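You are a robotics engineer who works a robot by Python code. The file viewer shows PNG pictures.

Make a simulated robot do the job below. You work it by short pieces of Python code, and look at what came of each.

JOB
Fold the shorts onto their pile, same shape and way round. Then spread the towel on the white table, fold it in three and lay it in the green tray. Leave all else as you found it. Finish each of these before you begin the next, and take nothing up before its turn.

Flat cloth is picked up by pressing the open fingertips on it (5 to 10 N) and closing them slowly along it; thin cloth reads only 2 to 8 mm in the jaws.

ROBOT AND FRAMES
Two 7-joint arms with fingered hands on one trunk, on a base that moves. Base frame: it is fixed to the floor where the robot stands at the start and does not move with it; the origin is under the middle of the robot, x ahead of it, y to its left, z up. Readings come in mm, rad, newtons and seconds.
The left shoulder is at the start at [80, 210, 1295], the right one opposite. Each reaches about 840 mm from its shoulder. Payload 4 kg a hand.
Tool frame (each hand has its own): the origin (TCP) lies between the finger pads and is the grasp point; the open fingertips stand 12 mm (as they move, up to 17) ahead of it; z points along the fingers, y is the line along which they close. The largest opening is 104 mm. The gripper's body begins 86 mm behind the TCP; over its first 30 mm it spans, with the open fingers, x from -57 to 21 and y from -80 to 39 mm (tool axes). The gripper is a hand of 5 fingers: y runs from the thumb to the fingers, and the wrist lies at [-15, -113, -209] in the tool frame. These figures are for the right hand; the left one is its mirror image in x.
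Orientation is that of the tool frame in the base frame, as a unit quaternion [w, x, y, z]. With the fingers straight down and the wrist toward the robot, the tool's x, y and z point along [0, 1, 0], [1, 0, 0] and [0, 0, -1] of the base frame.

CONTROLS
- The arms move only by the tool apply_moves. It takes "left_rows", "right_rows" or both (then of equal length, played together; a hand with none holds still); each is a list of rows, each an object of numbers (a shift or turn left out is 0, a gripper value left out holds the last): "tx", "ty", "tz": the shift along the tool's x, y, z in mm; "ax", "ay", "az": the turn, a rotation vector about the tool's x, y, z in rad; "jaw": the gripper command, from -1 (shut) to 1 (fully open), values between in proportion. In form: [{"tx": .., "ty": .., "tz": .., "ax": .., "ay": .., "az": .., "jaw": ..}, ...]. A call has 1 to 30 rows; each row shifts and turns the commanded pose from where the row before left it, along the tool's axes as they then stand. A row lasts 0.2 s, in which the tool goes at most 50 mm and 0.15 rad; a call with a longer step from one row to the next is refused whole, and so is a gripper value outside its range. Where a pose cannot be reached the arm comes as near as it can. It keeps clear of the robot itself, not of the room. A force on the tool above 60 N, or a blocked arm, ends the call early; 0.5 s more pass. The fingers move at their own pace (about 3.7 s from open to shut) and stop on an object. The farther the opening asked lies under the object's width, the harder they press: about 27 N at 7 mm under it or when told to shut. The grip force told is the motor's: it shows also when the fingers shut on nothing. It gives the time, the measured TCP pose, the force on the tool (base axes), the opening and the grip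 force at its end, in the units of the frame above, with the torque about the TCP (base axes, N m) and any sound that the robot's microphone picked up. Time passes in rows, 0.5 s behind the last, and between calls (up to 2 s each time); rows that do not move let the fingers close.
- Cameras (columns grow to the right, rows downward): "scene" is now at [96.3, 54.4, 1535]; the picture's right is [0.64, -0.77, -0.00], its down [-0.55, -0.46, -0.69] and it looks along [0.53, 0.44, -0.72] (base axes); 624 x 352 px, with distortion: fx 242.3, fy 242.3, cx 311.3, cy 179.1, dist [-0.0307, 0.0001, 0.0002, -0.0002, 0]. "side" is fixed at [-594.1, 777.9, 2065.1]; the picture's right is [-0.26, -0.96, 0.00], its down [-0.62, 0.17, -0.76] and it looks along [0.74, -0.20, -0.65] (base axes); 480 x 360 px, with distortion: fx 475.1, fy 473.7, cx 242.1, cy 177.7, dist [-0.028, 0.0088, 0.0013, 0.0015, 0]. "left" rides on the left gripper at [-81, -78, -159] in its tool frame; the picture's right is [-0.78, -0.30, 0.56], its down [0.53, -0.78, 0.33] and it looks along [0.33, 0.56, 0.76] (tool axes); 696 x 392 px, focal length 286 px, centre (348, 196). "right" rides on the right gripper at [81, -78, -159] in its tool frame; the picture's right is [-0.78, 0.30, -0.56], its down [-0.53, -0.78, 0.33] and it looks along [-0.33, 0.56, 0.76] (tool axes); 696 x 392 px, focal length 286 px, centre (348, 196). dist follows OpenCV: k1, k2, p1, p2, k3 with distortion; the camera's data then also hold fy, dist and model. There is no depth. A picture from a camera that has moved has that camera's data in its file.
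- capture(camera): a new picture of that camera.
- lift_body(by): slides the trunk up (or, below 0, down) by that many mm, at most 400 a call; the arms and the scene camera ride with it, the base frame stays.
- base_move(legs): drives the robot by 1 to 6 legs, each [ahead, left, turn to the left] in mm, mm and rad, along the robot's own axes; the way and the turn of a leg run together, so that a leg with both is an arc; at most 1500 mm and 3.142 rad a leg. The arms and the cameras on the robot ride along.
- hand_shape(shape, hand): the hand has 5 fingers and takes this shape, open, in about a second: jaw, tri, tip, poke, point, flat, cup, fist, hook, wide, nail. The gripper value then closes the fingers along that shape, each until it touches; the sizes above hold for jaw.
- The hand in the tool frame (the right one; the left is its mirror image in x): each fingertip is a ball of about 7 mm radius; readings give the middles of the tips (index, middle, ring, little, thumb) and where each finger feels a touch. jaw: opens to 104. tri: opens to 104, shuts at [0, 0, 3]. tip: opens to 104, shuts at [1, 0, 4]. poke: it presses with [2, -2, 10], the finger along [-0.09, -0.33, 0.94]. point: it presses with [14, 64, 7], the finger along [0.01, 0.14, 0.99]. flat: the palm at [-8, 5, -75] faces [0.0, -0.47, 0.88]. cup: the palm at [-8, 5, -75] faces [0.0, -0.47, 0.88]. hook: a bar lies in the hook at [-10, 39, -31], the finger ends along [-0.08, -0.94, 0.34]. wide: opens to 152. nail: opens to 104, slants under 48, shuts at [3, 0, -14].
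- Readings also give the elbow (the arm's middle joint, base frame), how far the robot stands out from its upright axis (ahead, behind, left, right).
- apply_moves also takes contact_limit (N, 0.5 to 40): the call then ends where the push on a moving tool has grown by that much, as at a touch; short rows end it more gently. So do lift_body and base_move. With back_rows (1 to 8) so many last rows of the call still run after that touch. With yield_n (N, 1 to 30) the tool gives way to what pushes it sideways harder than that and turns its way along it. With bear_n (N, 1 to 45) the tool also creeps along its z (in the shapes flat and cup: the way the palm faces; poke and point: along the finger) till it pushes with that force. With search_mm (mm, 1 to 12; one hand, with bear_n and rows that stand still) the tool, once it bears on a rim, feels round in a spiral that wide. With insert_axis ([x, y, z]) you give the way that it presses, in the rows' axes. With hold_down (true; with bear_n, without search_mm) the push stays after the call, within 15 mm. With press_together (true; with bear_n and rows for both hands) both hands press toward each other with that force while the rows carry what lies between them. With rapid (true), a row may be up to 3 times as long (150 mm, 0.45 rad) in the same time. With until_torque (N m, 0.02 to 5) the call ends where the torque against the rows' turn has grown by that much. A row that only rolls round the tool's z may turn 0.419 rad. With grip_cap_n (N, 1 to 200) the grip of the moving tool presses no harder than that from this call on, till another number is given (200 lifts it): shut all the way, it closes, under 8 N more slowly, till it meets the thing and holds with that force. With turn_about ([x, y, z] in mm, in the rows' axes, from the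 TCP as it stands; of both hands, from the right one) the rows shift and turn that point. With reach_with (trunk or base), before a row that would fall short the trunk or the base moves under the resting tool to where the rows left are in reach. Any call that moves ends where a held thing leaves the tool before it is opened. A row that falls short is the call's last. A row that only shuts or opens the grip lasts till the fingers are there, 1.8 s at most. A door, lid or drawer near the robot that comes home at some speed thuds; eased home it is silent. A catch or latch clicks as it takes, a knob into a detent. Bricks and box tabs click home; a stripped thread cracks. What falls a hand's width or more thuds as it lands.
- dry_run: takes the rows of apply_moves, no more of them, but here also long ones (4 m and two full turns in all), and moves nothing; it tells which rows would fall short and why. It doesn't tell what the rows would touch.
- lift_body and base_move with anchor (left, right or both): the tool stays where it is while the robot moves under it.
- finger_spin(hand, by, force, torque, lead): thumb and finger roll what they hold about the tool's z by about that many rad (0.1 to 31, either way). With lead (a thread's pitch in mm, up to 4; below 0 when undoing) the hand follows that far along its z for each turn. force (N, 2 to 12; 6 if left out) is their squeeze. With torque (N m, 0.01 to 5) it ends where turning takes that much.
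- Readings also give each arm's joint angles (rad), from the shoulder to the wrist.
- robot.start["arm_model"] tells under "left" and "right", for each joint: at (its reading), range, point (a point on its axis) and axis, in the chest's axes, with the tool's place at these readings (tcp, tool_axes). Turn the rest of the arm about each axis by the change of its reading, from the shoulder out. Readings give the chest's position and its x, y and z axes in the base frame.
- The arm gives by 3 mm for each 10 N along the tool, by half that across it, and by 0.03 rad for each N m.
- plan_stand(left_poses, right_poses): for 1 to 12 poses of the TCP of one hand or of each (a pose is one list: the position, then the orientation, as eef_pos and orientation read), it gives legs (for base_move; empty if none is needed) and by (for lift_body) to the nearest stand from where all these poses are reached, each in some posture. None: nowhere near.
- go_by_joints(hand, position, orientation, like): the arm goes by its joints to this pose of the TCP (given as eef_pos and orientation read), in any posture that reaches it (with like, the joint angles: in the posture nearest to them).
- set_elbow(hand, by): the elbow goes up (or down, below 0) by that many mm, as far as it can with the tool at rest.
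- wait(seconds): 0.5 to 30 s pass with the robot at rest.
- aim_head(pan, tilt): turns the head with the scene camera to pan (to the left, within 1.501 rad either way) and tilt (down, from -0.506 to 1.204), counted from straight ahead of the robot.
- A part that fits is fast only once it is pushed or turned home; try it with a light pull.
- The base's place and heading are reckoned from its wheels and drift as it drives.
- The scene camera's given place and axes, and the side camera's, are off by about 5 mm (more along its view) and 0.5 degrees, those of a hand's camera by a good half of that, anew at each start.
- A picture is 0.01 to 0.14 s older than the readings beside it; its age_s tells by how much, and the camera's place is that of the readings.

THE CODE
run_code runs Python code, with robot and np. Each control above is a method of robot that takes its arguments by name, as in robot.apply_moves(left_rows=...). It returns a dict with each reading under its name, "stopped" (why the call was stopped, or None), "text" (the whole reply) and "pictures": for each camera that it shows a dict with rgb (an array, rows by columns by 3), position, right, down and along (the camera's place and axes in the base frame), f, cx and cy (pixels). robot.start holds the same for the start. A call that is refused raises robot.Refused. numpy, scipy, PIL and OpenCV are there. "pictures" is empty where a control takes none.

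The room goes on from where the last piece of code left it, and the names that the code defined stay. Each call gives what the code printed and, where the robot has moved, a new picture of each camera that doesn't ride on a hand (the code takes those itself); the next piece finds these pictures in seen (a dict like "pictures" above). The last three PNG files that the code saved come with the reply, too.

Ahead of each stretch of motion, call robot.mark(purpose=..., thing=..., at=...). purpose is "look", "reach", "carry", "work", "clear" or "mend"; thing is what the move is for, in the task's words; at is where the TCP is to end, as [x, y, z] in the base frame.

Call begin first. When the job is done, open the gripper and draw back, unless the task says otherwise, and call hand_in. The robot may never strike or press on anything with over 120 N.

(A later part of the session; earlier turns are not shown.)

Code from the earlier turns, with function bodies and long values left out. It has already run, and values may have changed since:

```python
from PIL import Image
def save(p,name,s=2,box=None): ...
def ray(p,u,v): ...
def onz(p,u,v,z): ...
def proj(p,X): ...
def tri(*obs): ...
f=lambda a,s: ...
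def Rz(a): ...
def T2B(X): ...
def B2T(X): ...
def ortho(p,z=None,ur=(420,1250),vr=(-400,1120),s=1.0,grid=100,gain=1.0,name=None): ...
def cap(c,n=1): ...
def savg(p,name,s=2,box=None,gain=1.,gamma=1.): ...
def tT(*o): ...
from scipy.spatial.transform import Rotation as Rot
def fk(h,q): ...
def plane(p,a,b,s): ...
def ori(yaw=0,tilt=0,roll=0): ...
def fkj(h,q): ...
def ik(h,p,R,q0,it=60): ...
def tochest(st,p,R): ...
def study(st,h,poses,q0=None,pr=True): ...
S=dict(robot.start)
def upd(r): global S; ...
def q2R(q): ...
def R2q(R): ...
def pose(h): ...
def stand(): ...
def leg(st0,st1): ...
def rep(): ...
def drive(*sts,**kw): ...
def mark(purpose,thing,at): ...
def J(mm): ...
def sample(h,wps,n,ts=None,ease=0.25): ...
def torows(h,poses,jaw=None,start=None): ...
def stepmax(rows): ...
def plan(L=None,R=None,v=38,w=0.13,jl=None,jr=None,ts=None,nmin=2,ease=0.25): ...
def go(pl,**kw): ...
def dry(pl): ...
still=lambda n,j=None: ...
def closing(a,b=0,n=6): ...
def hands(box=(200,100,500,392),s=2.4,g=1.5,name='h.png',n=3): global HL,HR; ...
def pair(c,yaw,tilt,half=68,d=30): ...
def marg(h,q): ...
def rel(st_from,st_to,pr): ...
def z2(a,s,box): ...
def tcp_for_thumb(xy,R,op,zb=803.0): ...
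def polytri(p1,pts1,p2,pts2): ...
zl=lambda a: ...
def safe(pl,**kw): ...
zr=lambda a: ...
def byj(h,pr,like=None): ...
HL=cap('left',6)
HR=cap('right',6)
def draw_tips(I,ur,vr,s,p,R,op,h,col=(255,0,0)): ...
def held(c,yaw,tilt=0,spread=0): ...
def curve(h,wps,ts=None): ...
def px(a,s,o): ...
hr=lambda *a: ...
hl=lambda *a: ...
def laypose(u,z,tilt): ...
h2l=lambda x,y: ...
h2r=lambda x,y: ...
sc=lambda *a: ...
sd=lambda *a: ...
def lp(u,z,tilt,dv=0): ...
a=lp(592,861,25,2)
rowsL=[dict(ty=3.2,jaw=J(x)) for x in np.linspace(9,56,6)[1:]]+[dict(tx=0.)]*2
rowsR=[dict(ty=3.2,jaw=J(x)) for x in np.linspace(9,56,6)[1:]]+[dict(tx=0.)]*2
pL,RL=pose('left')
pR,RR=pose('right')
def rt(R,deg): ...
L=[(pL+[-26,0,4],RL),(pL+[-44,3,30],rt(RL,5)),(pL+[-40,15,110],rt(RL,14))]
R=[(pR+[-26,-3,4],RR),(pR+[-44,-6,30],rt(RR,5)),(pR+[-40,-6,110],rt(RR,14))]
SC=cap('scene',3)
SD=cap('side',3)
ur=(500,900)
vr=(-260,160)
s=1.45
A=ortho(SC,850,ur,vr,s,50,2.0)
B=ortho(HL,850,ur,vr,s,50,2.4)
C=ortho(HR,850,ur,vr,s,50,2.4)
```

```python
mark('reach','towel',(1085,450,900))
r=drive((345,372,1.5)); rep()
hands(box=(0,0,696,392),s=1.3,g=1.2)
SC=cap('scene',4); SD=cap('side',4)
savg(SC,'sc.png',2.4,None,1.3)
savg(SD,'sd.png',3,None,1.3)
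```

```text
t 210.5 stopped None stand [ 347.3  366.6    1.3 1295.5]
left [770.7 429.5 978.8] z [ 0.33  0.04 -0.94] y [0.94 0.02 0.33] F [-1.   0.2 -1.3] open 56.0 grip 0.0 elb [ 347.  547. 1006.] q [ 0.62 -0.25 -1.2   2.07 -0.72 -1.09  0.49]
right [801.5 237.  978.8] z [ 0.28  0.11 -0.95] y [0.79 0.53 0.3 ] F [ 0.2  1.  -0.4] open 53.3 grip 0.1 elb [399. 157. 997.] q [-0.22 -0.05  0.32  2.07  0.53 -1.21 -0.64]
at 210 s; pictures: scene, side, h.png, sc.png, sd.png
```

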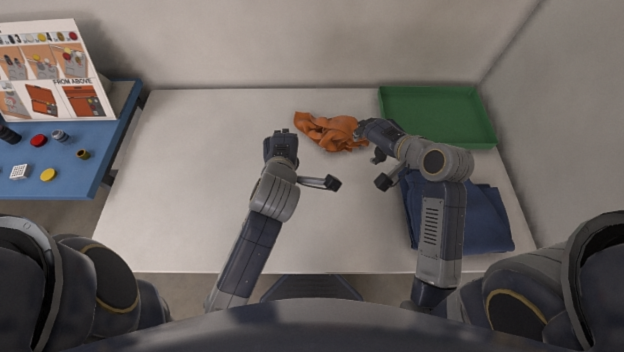

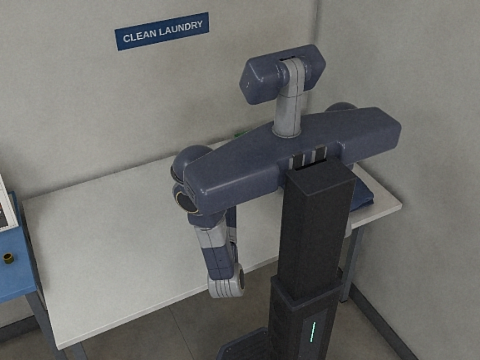

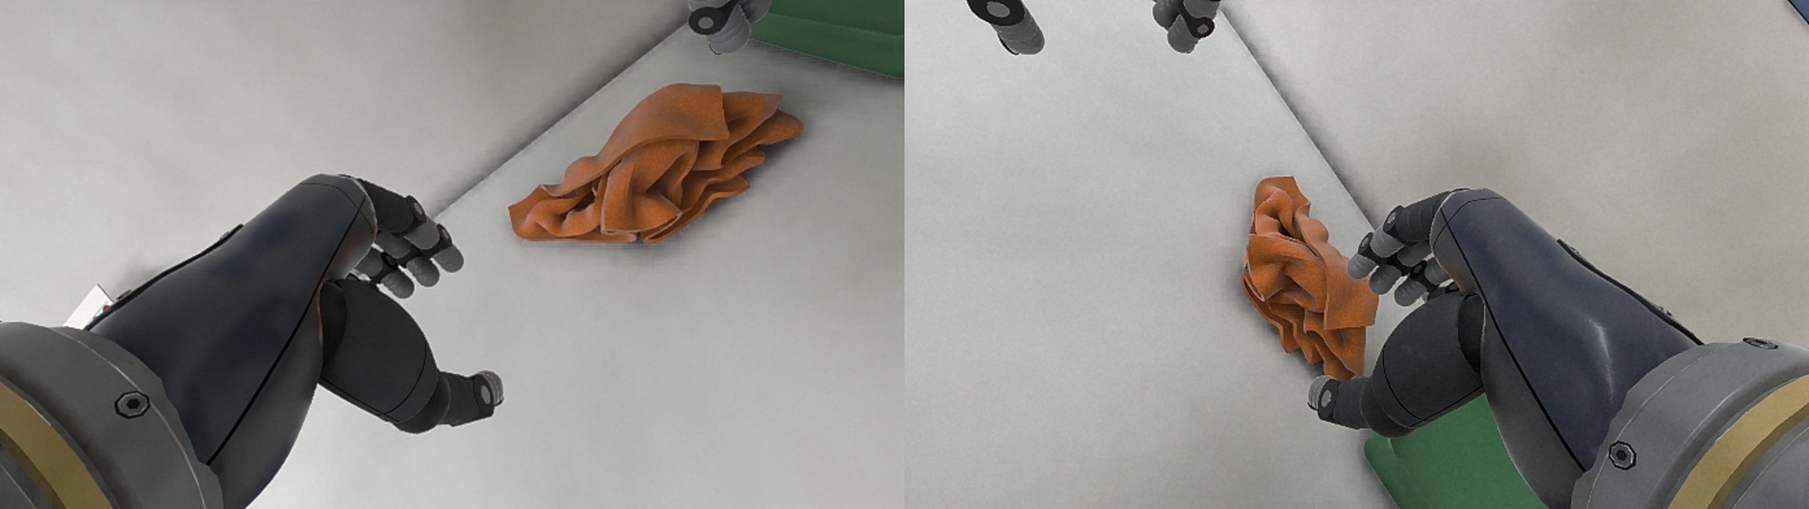

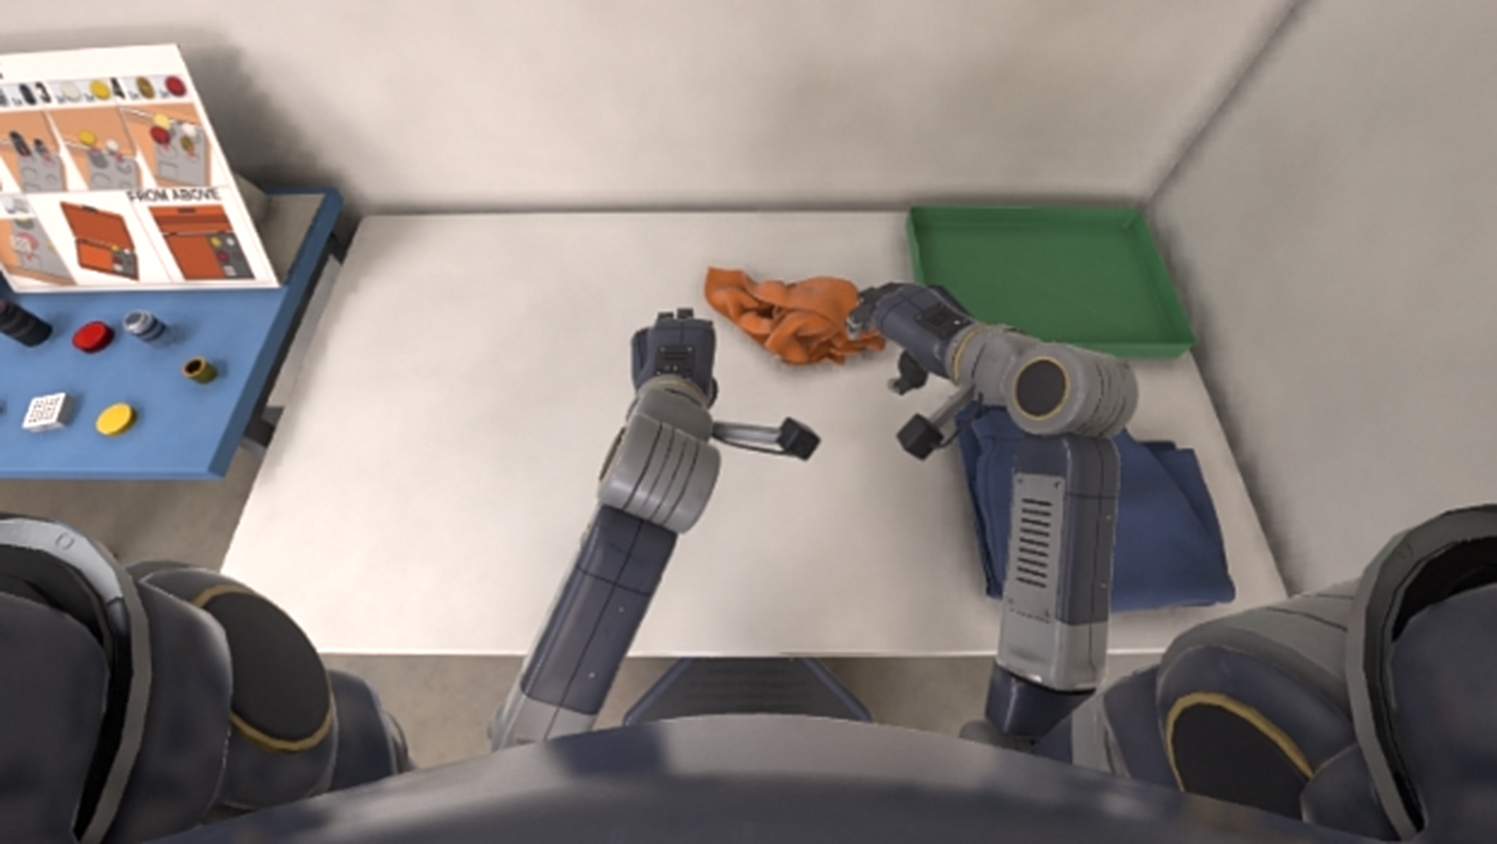

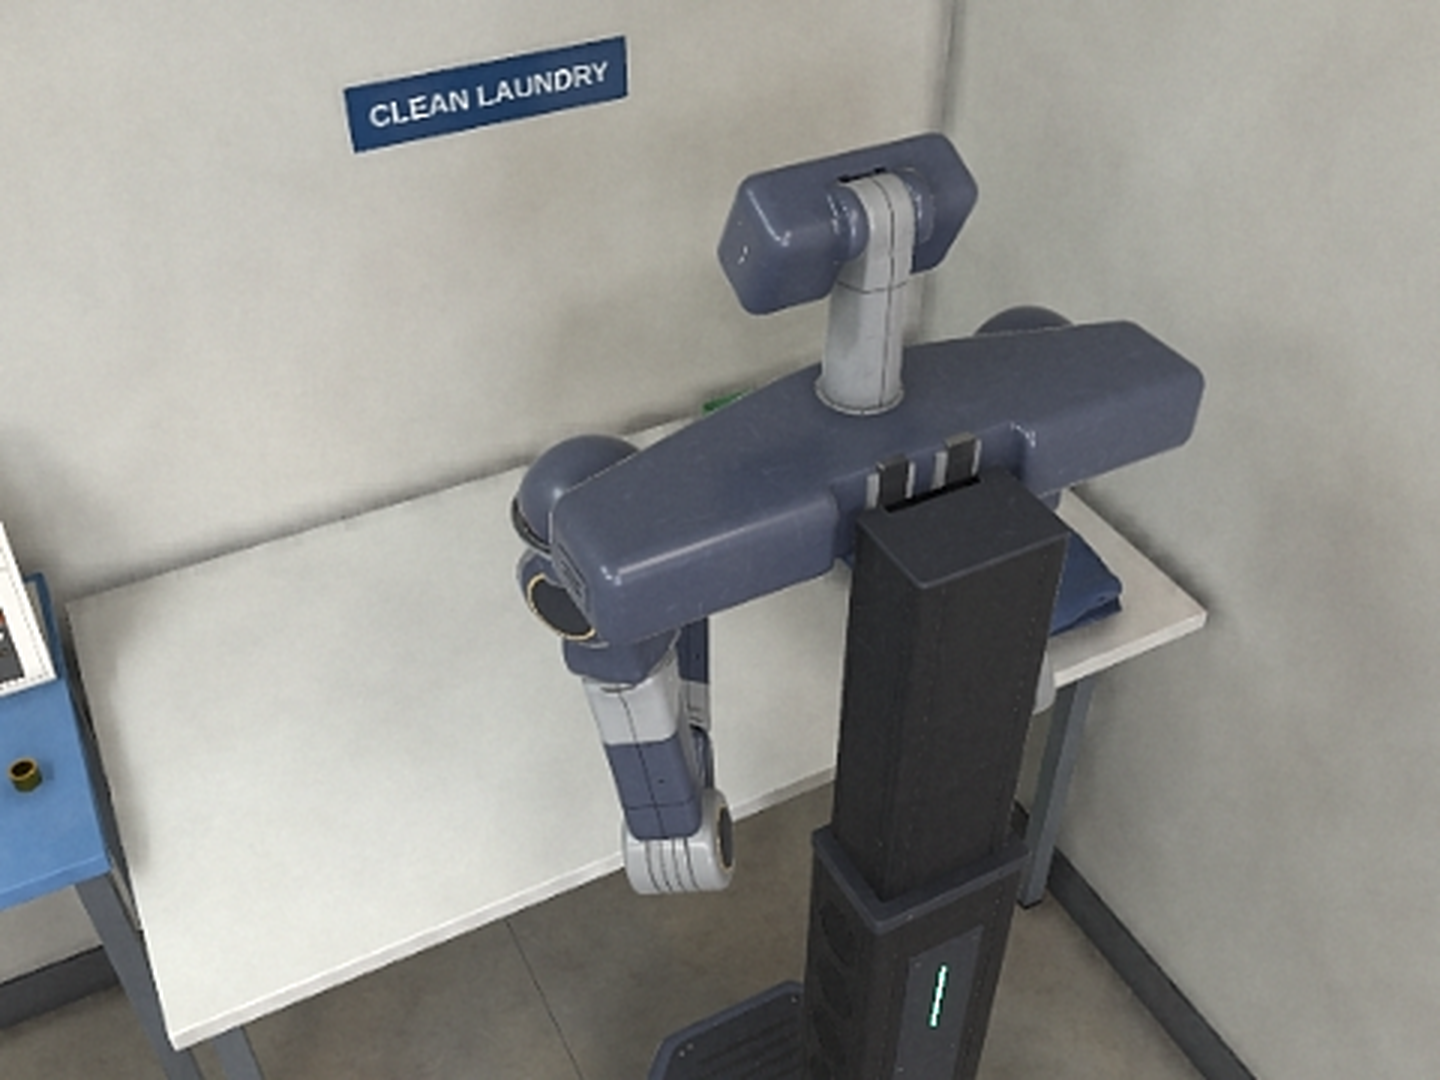

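```python
HL=cap('left',10);HR=cap('right',10)
savg(HL,'hl.png',6.5,(380,50,630,200),1.7)
a=np.rot90(HR['rgb'][125:310,245:385]); savg({'rgb':a},'hr.png',7.5,None,1.7)
savg(SC,'sc.png',12,(285,100,385,165),1.6)
T0=dict(HL=HL,HR=HR,SC=SC)
```

```text
at 210 s; pictures: hl.png, hr.png, sc.png
```

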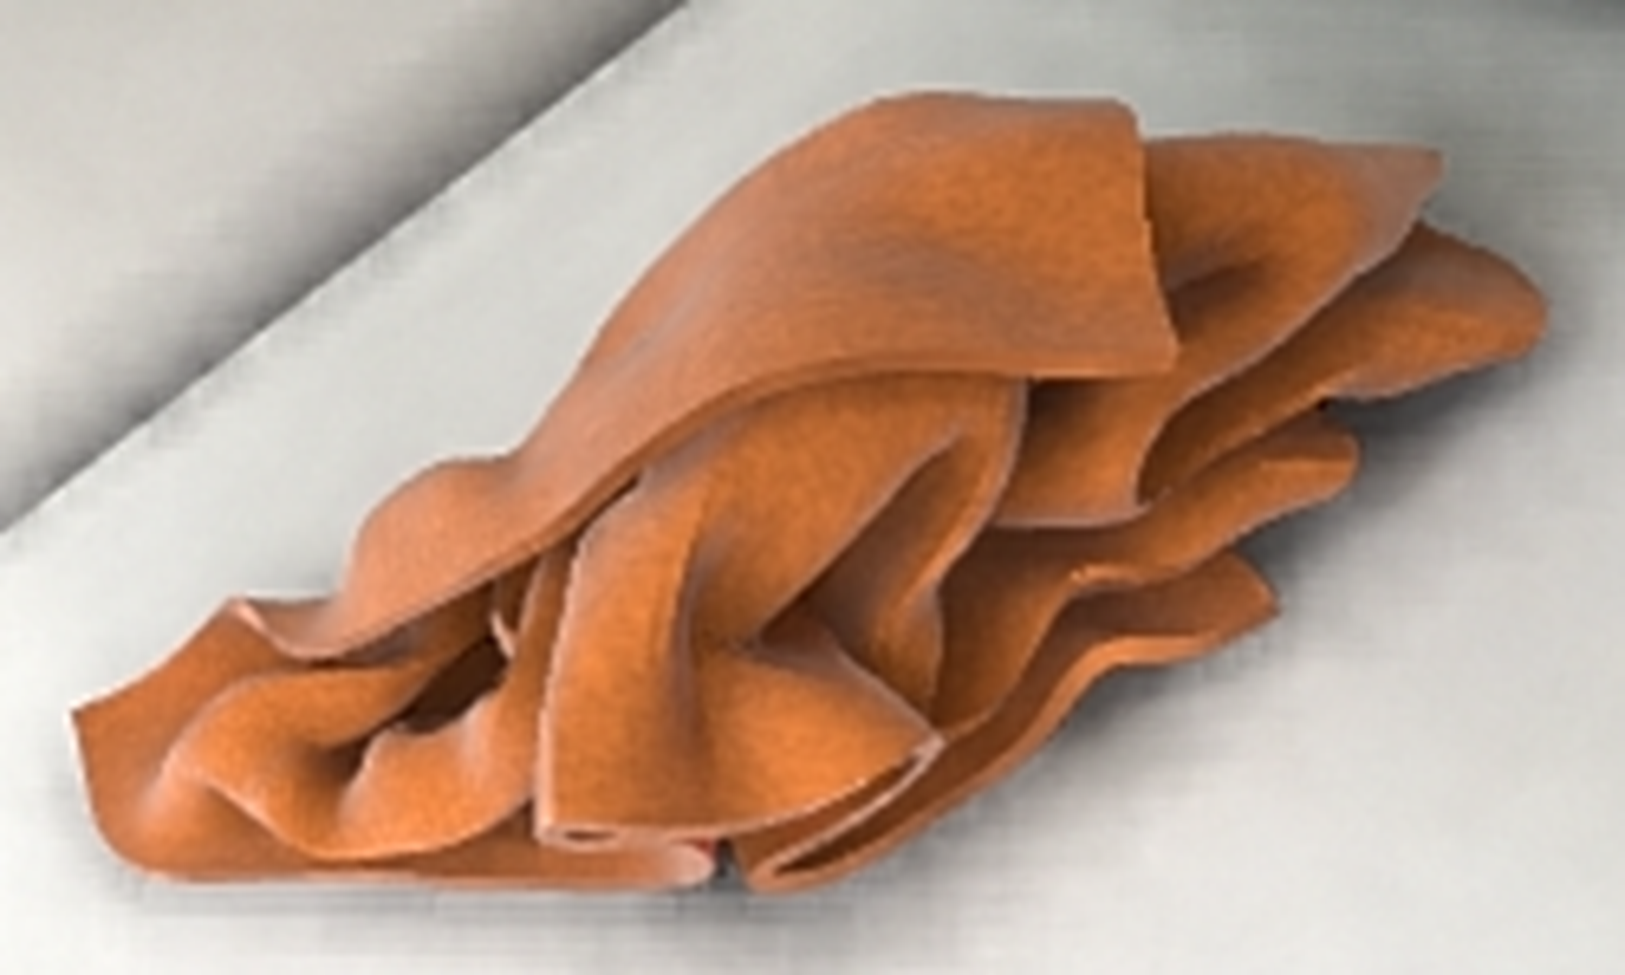

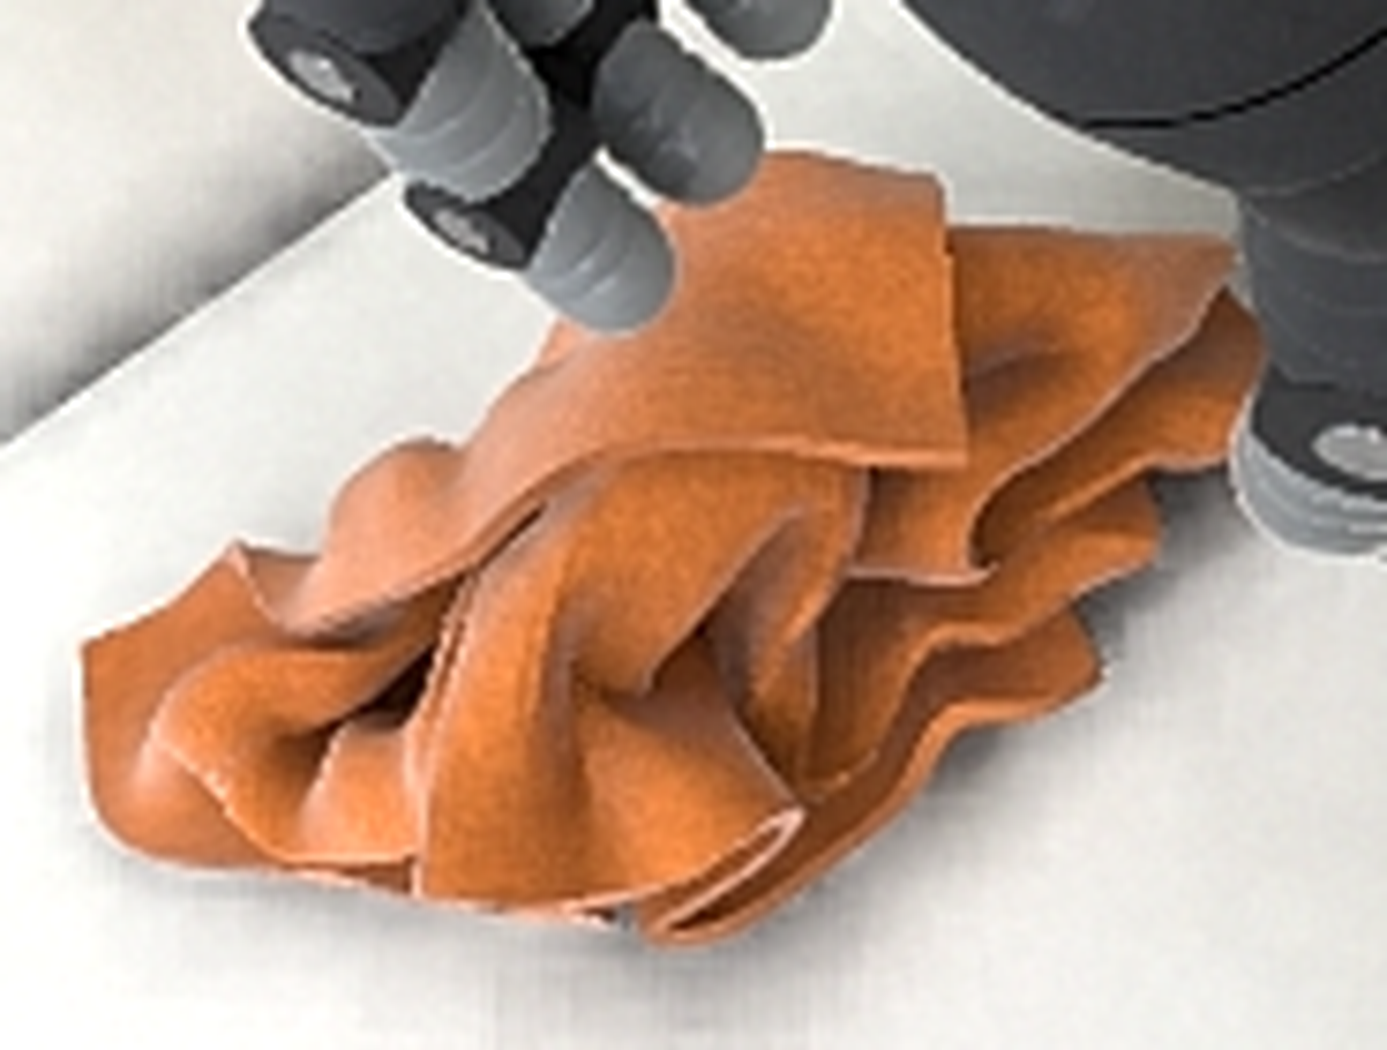

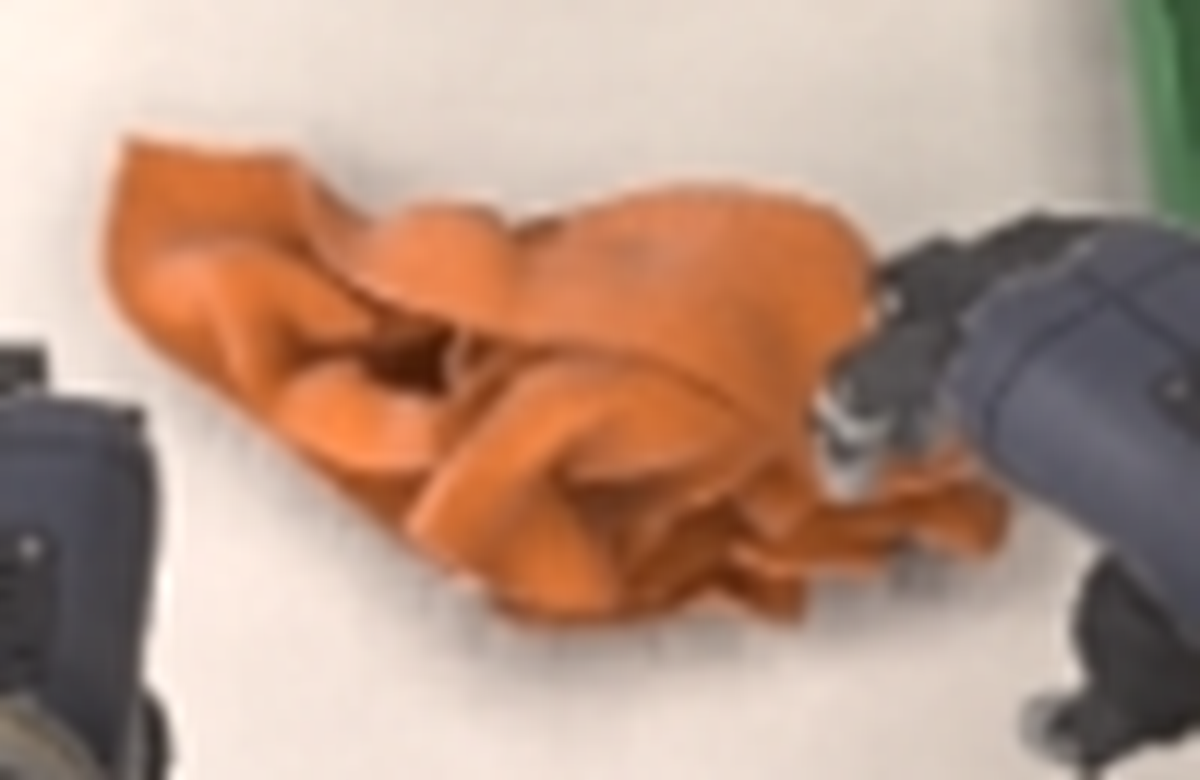

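```python
hl=lambda *a:(HL,*px(a,6.5,(380,50)))
def hr(x,y):
    xr,yr=px((x,y),7.5,(0,0)); return (HR,245+(140-1-yr),125+xr)
sc=lambda *a:(SC,*px(a,12,(285,100)))
print('A',tT(hl(72,710),hr(80,648)),tT(hl(72,710),hr(80,648),sc(126,135)))
print('k1',tT(hl(238,598),hr(238,542)))
print('k2',tT(hl(305,657),hr(295,635)))
print('B',tT(hl(1175,372),hr(968,467)))
print('B2',tT(hl(1135,110),hr(940,180)))
print('tipR',tT(hl(1442,152),hr(1235,245)))
print('low',tT(hl(1280,610),hr(1102,680)))
print('f1',tT(hl(540,835),hr(420,893)),'f2',tT(hl(940,742),hr(802,812)))
```

```text
A (array([1055.,  435.,  829.]), [2.8, 2.8]) (array([1092.,  448.,  806.]), [4.8, 5.2, 2.4])
k1 (array([1036.,  382.,  841.]), [2.0, 2.0])
k2 (array([1000.,  375.,  840.]), [3.3, 3.3])
B (array([902., 241., 866.]), [1.2, 1.2])
B2 (array([948., 217., 880.]), [0.6, 0.6])
tipR (array([947., 178., 835.]), [1.8, 1.8])
low (array([893., 242., 819.]), [1.4, 1.4])
f1 (array([896., 352., 859.]), [0.9, 0.9]) f2 (array([887., 294., 838.]), [1.6, 1.6])
at 210 s; pictures: none, as the robot has not moved
```

```python
SCc=dict(SC); SCc['position']=np.array(SC['position'])+T2B(np.array([-7.,-4,0]))
scc=lambda *a:(SCc,*px(a,12,(285,100)))
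for nm,l,r_,s_ in (('A',(72,710),(80,648),(126,135)),('k1',(238,598),(238,542),(293,152)),('f1',(540,835),(420,893),(412,530)),('low',(1280,610),(1102,680),(803,622)),('k2',(305,657),(295,635),(335,272))):
    print(nm,tT(hl(*l),scc(*s_)),tT(hr(*r_),scc(*s_)))
print('edge A->near',[B2T(onz(*hl(*q),808)).round() for q in ((85,790),(130,865),(300,882),(700,880))])
print('cams',B2T(np.array(HL['position'])).round(),B2T(np.array(HR['position'])).round())
for t in (5,15,25):
    study(stand(),'left',[(np.array([1070,440,815.]),ori(5,t))],np.array(S['left_joint angles']))
study(stand(),'right',[(np.array([920,243,866.]),ori(10,50))],np.array(S['right_joint angles']))
ortho(SCc,801,(450,1260),(-350,1100),1.0,100,1.3,'o.png')
```

```text
A (array([1080.,  442.,  816.]), [2.1, 2.1]) (array([1082.,  446.,  810.]), [2.0, 2.0])
k1 (array([1068.,  388.,  822.]), [2.8, 2.8]) (array([1069.,  392.,  818.]), [1.7, 1.7])
f1 (array([905., 353., 851.]), [0.2, 0.2]) (array([902., 354., 853.]), [1.4, 1.4])
low (array([906., 238., 807.]), [1.0, 1.0]) (array([907., 240., 803.]), [2.6, 2.6])
k2 (array([1004.,  376.,  841.]), [0.7, 0.7]) (array([1013.,  378.,  828.]), [1.9, 1.9])
edge A->near [array([1057.,  447.,  808.]), array([1018.,  442.,  808.]), array([978., 404., 808.]), array([917., 335., 808.])]
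cams [ 647.  340. 1100.] [ 651.  245. 1102.]
l [1070.  440.  815.] err 39.3 [-0.27  1.08 -0.91  0.08  0.35 -0.44  0.78] elb [ 675.  530. 1143.]
l [1070.  440.  815.] err 0.0 [-0.18  0.96 -1.04  0.24 -0.09 -0.44  1.27] elb [ 660.  558. 1115.]
l [1070.  440.  815.] err 0.0 [-0.15  0.87 -1.08  0.31 -0.62 -0.46  1.78] elb [ 645.  567. 1096.]
r [920. 243. 866.] err 0.1 [-1.7  -0.18  1.35  1.24  0.62  0.34 -0.4 ] elb [ 421.   94. 1002.]
at 210 s; pictures: o.png
```

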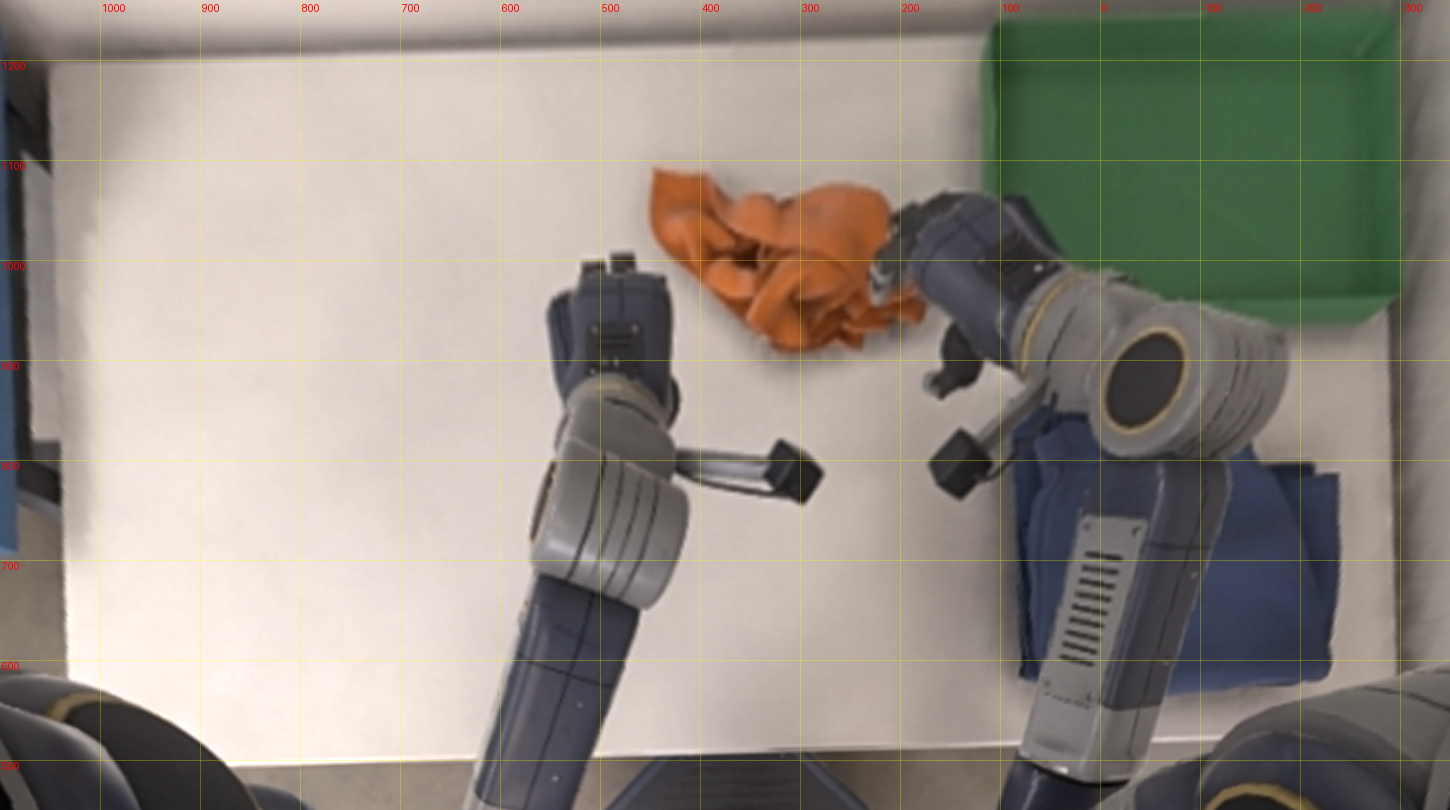

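```python
qL=np.array(S['left_joint angles']);qR=np.array(S['right_joint angles'])
for st_ in ((400,380,-6,1296),(400,400,-8,1296)):
    print(st_)
    study(st_,'left',[(np.array([1050,430,900.]),ori(0,5)),(np.array([1071,424,813.]),ori(0,0)),(np.array([1040,500,1050.]),ori(-5,20)),(np.array([1050,580,1330.]),ori(-10,45))],qL)
    for tl in (35,45):
        study(st_,'right',[(np.array([860,238,900.]),ori(10,tl)),(np.array([920,243,866.]),ori(10,tl)),(np.array([980,260,1050.]),ori(10,40)),(np.array([1050,310,1330.]),ori(10,45))],qR)
```

```text
(400, 380, -6, 1296)
l [1050.  430.  900.] err 0.0 [ 0.33  0.77 -1.04  1.14  0.14 -1.04  0.81] elb [ 693.  642. 1075.]
l [1071.  424.  813.] err 0.0 [ 0.14  0.84 -1.    0.68  0.25 -0.78  0.79] elb [ 714.  603. 1088.]
l [1040.  500. 1050.] err 0.0 [ 0.68  0.76 -1.04  1.65  0.19 -1.13  0.57] elb [ 658.  703. 1072.]
l [1050.  580. 1330.] err 0.0 [ 0.83  1.17 -0.71  1.77  0.61 -1.1   0.36] elb [ 693.  768. 1165.]
r [860. 238. 900.] err 0.0 [-0.17 -0.28 -0.04  1.76  0.27 -0.23 -0.3 ] elb [ 354.  155. 1013.]
r [920. 243. 866.] err 0.0 [-0.2  -0.07 -0.01  1.49  0.35 -0.17 -0.37] elb [415. 158. 998.]
r [ 980.  260. 1050.] err 0.0 [-0.12  0.22 -0.15  1.76  0.03 -0.64  0.  ] elb [502. 160. 999.]
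r [1050.  310. 1330.] err 0.0 [-0.24  1.05 -0.15  1.56 -0.02 -1.19  0.14] elb [ 704.  194. 1131.]
r [860. 238. 900.] err 0.0 [-0.65 -0.34  0.28  1.66  0.81  0.13 -0.7 ] elb [ 352.  105. 1019.]
r [920. 243. 866.] err 0.0 [-1.12 -0.15  0.76  1.38  0.45  0.16 -0.34] elb [ 413.  119. 1001.]
r [ 980.  260. 1050.] err 0.0 [-0.67  0.24  0.5   1.76  0.1  -0.65 -0.21] elb [ 497.  200. 1001.]
r [1050.  310. 1330.] err 0.0 [-0.62  1.09  0.37  1.56 -0.22 -1.15 -0.22] elb [ 676.  295. 1141.]
(400, 400, -8, 1296)
l [1050.  430.  900.] err 0.0 [ 0.33  0.77 -1.03  1.15  0.11 -1.07  0.84] elb [ 700.  650. 1073.]
l [1071.  424.  813.] err 0.0 [ 0.14  0.83 -0.99  0.69  0.22 -0.81  0.84] elb [ 721.  613. 1086.]
l [1040.  500. 1050.] err 0.0 [ 0.67  0.75 -1.04  1.67  0.15 -1.16  0.6 ] elb [ 667.  711. 1070.]
l [1050.  580. 1330.] err 0.0 [ 0.82  1.16 -0.71  1.81  0.56 -1.14  0.4 ] elb [ 706.  776. 1162.]
r [860. 238. 900.] err 0.0 [-0.27 -0.26  0.08  1.75  0.48 -0.26 -0.48] elb [ 353.  169. 1011.]
r [920. 243. 866.] err 0.0 [-0.33 -0.05  0.14  1.47  0.63 -0.2  -0.66] elb [414. 176. 997.]
r [ 980.  260. 1050.] err 0.0 [-0.27  0.23  0.05  1.74  0.15 -0.64 -0.16] elb [ 498.  188. 1000.]
r [1050.  310. 1330.] err 0.0 [-0.35  1.05  0.02  1.55 -0.03 -1.17 -0.  ] elb [ 693.  234. 1130.]
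r [860. 238. 900.] err 0.0 [-0.97 -0.37  0.52  1.64  1.01  0.16 -0.8 ] elb [ 356.   95. 1023.]
r [920. 243. 866.] err 0.0 [-1.49 -0.21  1.06  1.36  0.6   0.18 -0.4 ] elb [ 416.  113. 1005.]
r [ 980.  260. 1050.] err 0.0 [-1.12  0.44  1.14  1.74  0.28 -0.72 -0.67] elb [ 500.  290. 1021.]
r [1050.  310. 1330.] err 0.0 [-0.87  1.26  0.79  1.55 -0.33 -1.07 -0.57] elb [ 647.  380. 1192.]
at 210 s; pictures: none, as the robot has not moved
```

```python
st_=(400,400,-8,1296)
for yw,tl in ((0,28),(10,28),(15,30)):
    study(st_,'right',[(np.array([870,238,900.]),ori(yw,tl)),(np.array([922,246,866.]),ori(yw,tl))],qR)
r=drive((400,400,-8)); rep()
pl=plan(L=[(np.array([930,432,960.]),ori(0,12)),(np.array([1058,425,880.]),ori(0,2))],R=[(np.array([868,236,900.]),ori(10,28))],v=26,w=0.08,jl=lambda n:list(np.linspace(56,28,n)),jr=lambda n:[50]*n)
r=safe(pl); rep()
HL=cap('left',6);HR=cap('right',6);SC=cap('scene',4)
a=np.hstack([HL['rgb'][100:392,250:696],HR['rgb'][100:392,100:546]]); savg({'rgb':a},'h.png',2.1,None,1.5)
savg(SC,'sc.png',6,(210,70,400,190),1.5)
```

```text
r [870. 238. 900.] err 0.0 [-0.16 -0.18 -0.14  1.77 -0.34 -0.49  0.35] elb [ 376.  176. 1004.]
r [922. 246. 866.] err 0.0 [-0.15 -0.   -0.17  1.51 -0.42 -0.41  0.47] elb [428. 177. 996.]
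r [870. 238. 900.] err 0.0 [-0.28 -0.17  0.09  1.76  0.25 -0.48 -0.26] elb [ 378.  172. 1004.]
r [922. 246. 866.] err 0.0 [-0.29  0.    0.09  1.5   0.28 -0.39 -0.31] elb [429. 179. 996.]
r [870. 238. 900.] err 0.0 [-0.31 -0.17  0.18  1.74  0.58 -0.48 -0.61] elb [ 378.  172. 1004.]
r [922. 246. 866.] err 0.0 [-0.32  0.    0.19  1.48  0.66 -0.41 -0.72] elb [429. 181. 996.]
t 212.1 stopped None stand [ 398.8  397.5   -7.9 1295.5]
left [829.  395.7 978. ] z [ 0.33 -0.01 -0.94] y [ 0.94 -0.13  0.33] F [-1.8 -0.3 -0.9] open 56.0 grip 0.1 elb [ 429.  578. 1006.] q [ 0.62 -0.24 -1.2   2.06 -0.72 -1.09  0.49]
right [828.7 200.7 978.1] z [ 0.3   0.07 -0.95] y [0.87 0.4  0.3 ] F [-0.3  0.1  0. ] open 53.3 grip 0.1 elb [416. 186. 997.] q [-0.22 -0.05  0.32  2.07  0.52 -1.21 -0.64]
t 215.2 stopped None stand [ 398.8  397.5   -7.9 1295.6]
left [1057.   424.9  882. ] z [ 0.04  0.   -1.  ] y [1.   0.   0.04] F [-3.4  0.   0.6] open 28.9 grip 0.1 elb [ 707.  637. 1073.] q [ 0.24  0.78 -0.96  1.05  0.13 -1.05  0.81]
right [865.7 235.9 900.3] z [ 0.46  0.08 -0.89] y [0.87 0.16 0.46] F [0.1 0.9 0.9] open 50.4 grip 0.1 elb [ 373.  175. 1006.] q [-0.26 -0.2   0.09  1.8   0.28 -0.48 -0.3 ]
at 215 s; pictures: scene, side, h.png, sc.png
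```

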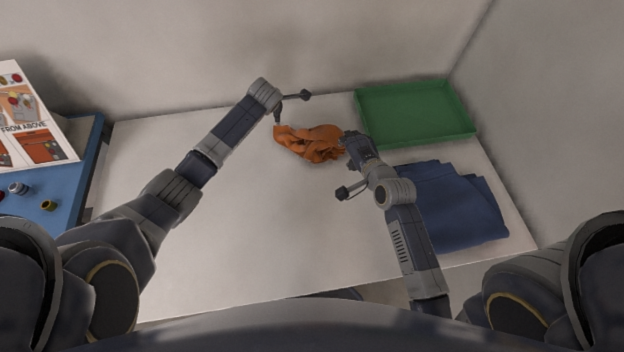

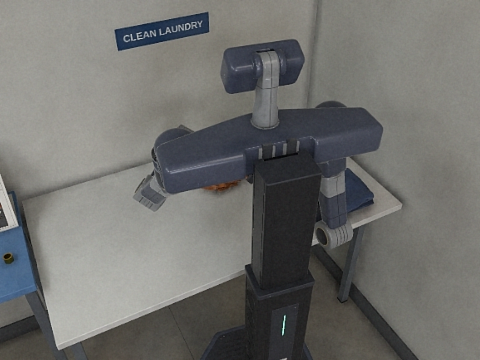

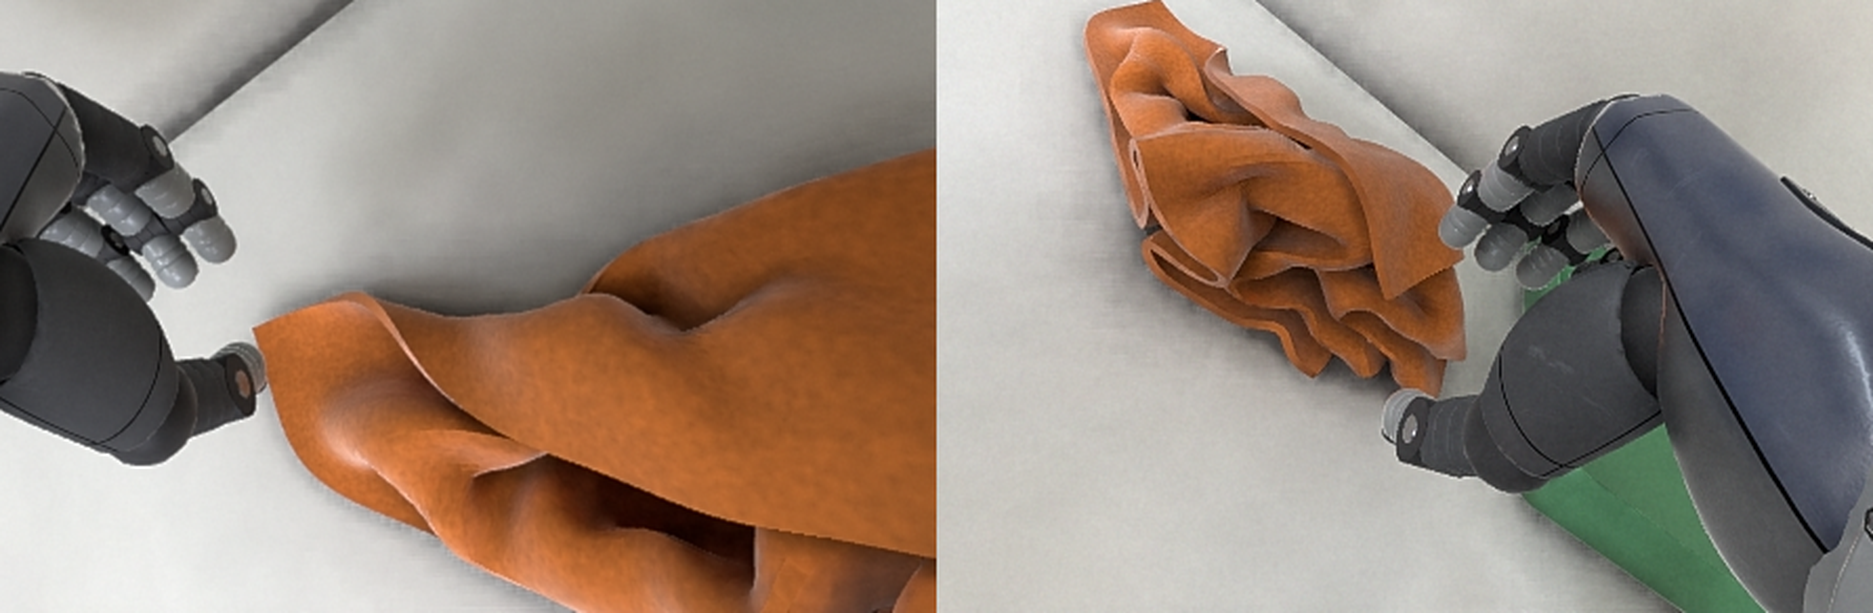

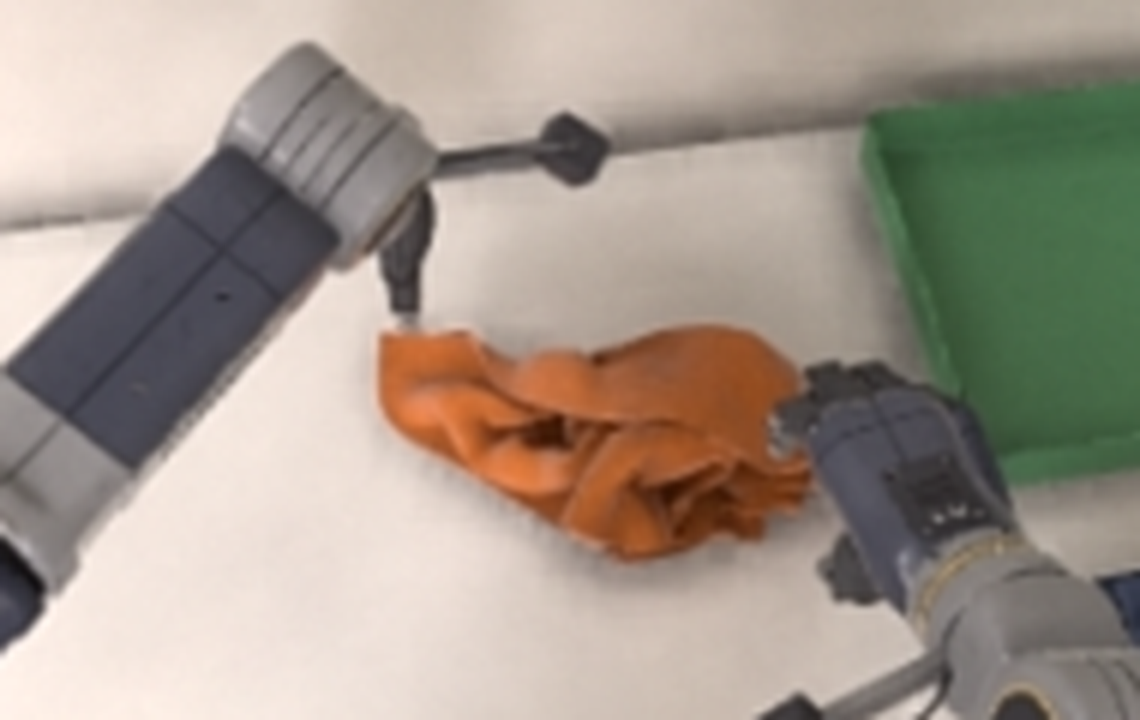

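```python
def ol(*a): return (T0['HL'],*px(a,6.5,(380,50)))
def orr(x,y):
    xr,yr=px((x,y),7.5,(0,0)); return (T0['HR'],245+(140-1-yr),125+xr)
nl=lambda x,y:(HL,*px((x,y),2.1,(250,100))); nr=lambda x,y:(HR,*px((x-936.6,y),2.1,(100,100)))
print('A',tT(nl(253,328),ol(72,710),orr(80,648)),tT(nl(253,328),nr(1160,0)))
print('k1',tT(nl(360,292),nr(1226,48)),tT(nl(360,292),ol(238,598)))
print('B',tT(nr(1387,299),ol(1175,372),orr(968,467)),tT(nr(1387,299),ol(1175,372)))
print('B2',tT(nr(1463,256),ol(1135,110),orr(940,180)))
print('tipR',tT(nr(1465,358),ol(1442,152),orr(1235,245)))
print('f1',tT(nr(1133,138),ol(540,835),orr(420,893)))
print('under',tT(nr(1315,270),ol(995,525),orr(848,575)),tT(nr(1338,320),ol(1145,512),orr(990,575)))
e1=[px((x-936.6,y),2.1,(100,100)) for x,y in ((1378,270),(1368,230),(1355,190),(1335,152),(1300,128))]
e2=[px(q,6.5,(380,50)) for q in ((1175,372),(1025,378),(900,372),(800,388),(700,430),(640,475),(540,548),(420,612),(305,657))]
for X,e in polytri(HR,e1,T0['HL'],e2): print(X,e)
savg(HR,'hr.png',7,(240,140,400,310),1.6)
```

```text
A (array([1076.,  442.,  816.]), [1.1, 3.4, 3.8]) (array([1079.,  446.,  811.]), [0.5, 0.5])
k1 (array([1065.,  393.,  821.]), [0.1, 0.1]) (array([1061.,  388.,  828.]), [3.3, 3.3])
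B (array([907., 241., 861.]), [3.2, 2.9, 1.0]) (array([899., 244., 868.]), [2.9, 2.9])
B2 (array([959., 216., 871.]), [4.4, 3.8, 1.4])
tipR (array([958., 176., 824.]), [4.0, 4.4, 1.3])
f1 (array([895., 353., 859.]), [1.9, 1.6, 1.0])
under (array([918., 269., 844.]), [4.7, 3.2, 1.5]) (array([915., 248., 831.]), [3.1, 2.9, 1.5])
[1177.  206.  681.] 0.0
[1067.  251.  779.] 0.0
[980. 279. 848.] 0.0
[941. 298. 880.] 0.0
[942. 315. 877.] 0.0
at 215 s; pictures: hr.png
```

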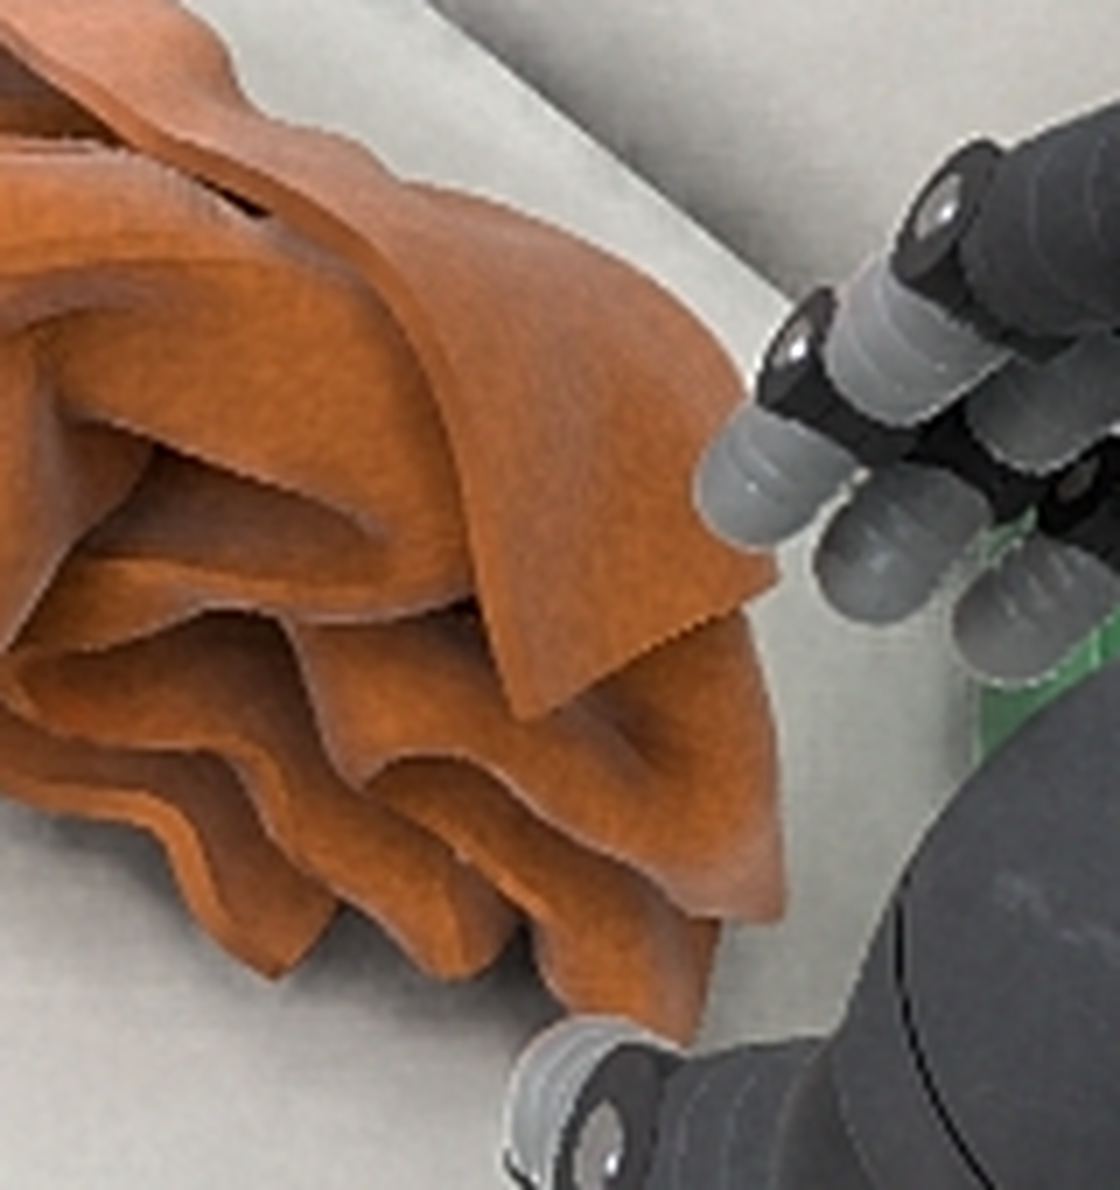

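```python
HR1=HR;HL1=HL
mark('reach','towel',(1071,425,813))
pl=plan(L=[(np.array([1070,425,850.]),ori(-3,0)),(np.array([1071,425,820.]),ori(-3,0))],R=[(np.array([903,240,870.]),ori(10,33))],v=14,w=0.06)
r=safe(pl); rep()
HL=cap('left',6);HR=cap('right',6)
a=np.hstack([HL['rgb'][130:370,270:520],HR['rgb'][130:370,176:426]]); savg({'rgb':a},'h.png',3.7,None,1.5)
```

```text
t 217.8 stopped None stand [ 398.8  397.5   -7.9 1295.6]
left [1071.3  424.6  820.3] z [ 0.  0. -1.] y [ 1.   -0.05  0.  ] F [-1.9  2.1 -0.1] open 27.9 grip 0.1 elb [ 717.  621. 1081.] q [ 0.16  0.81 -0.96  0.76  0.22 -0.82  0.75]
right [903.9 239.3 870. ] z [ 0.54  0.09 -0.84] y [0.82 0.14 0.55] F [0.8 1.3 0.4] open 50.4 grip 0.2 elb [ 397.  174. 1000.] q [-0.34 -0.12  0.16  1.56  0.51 -0.25 -0.52]
at 218 s; pictures: scene, side, h.png
```

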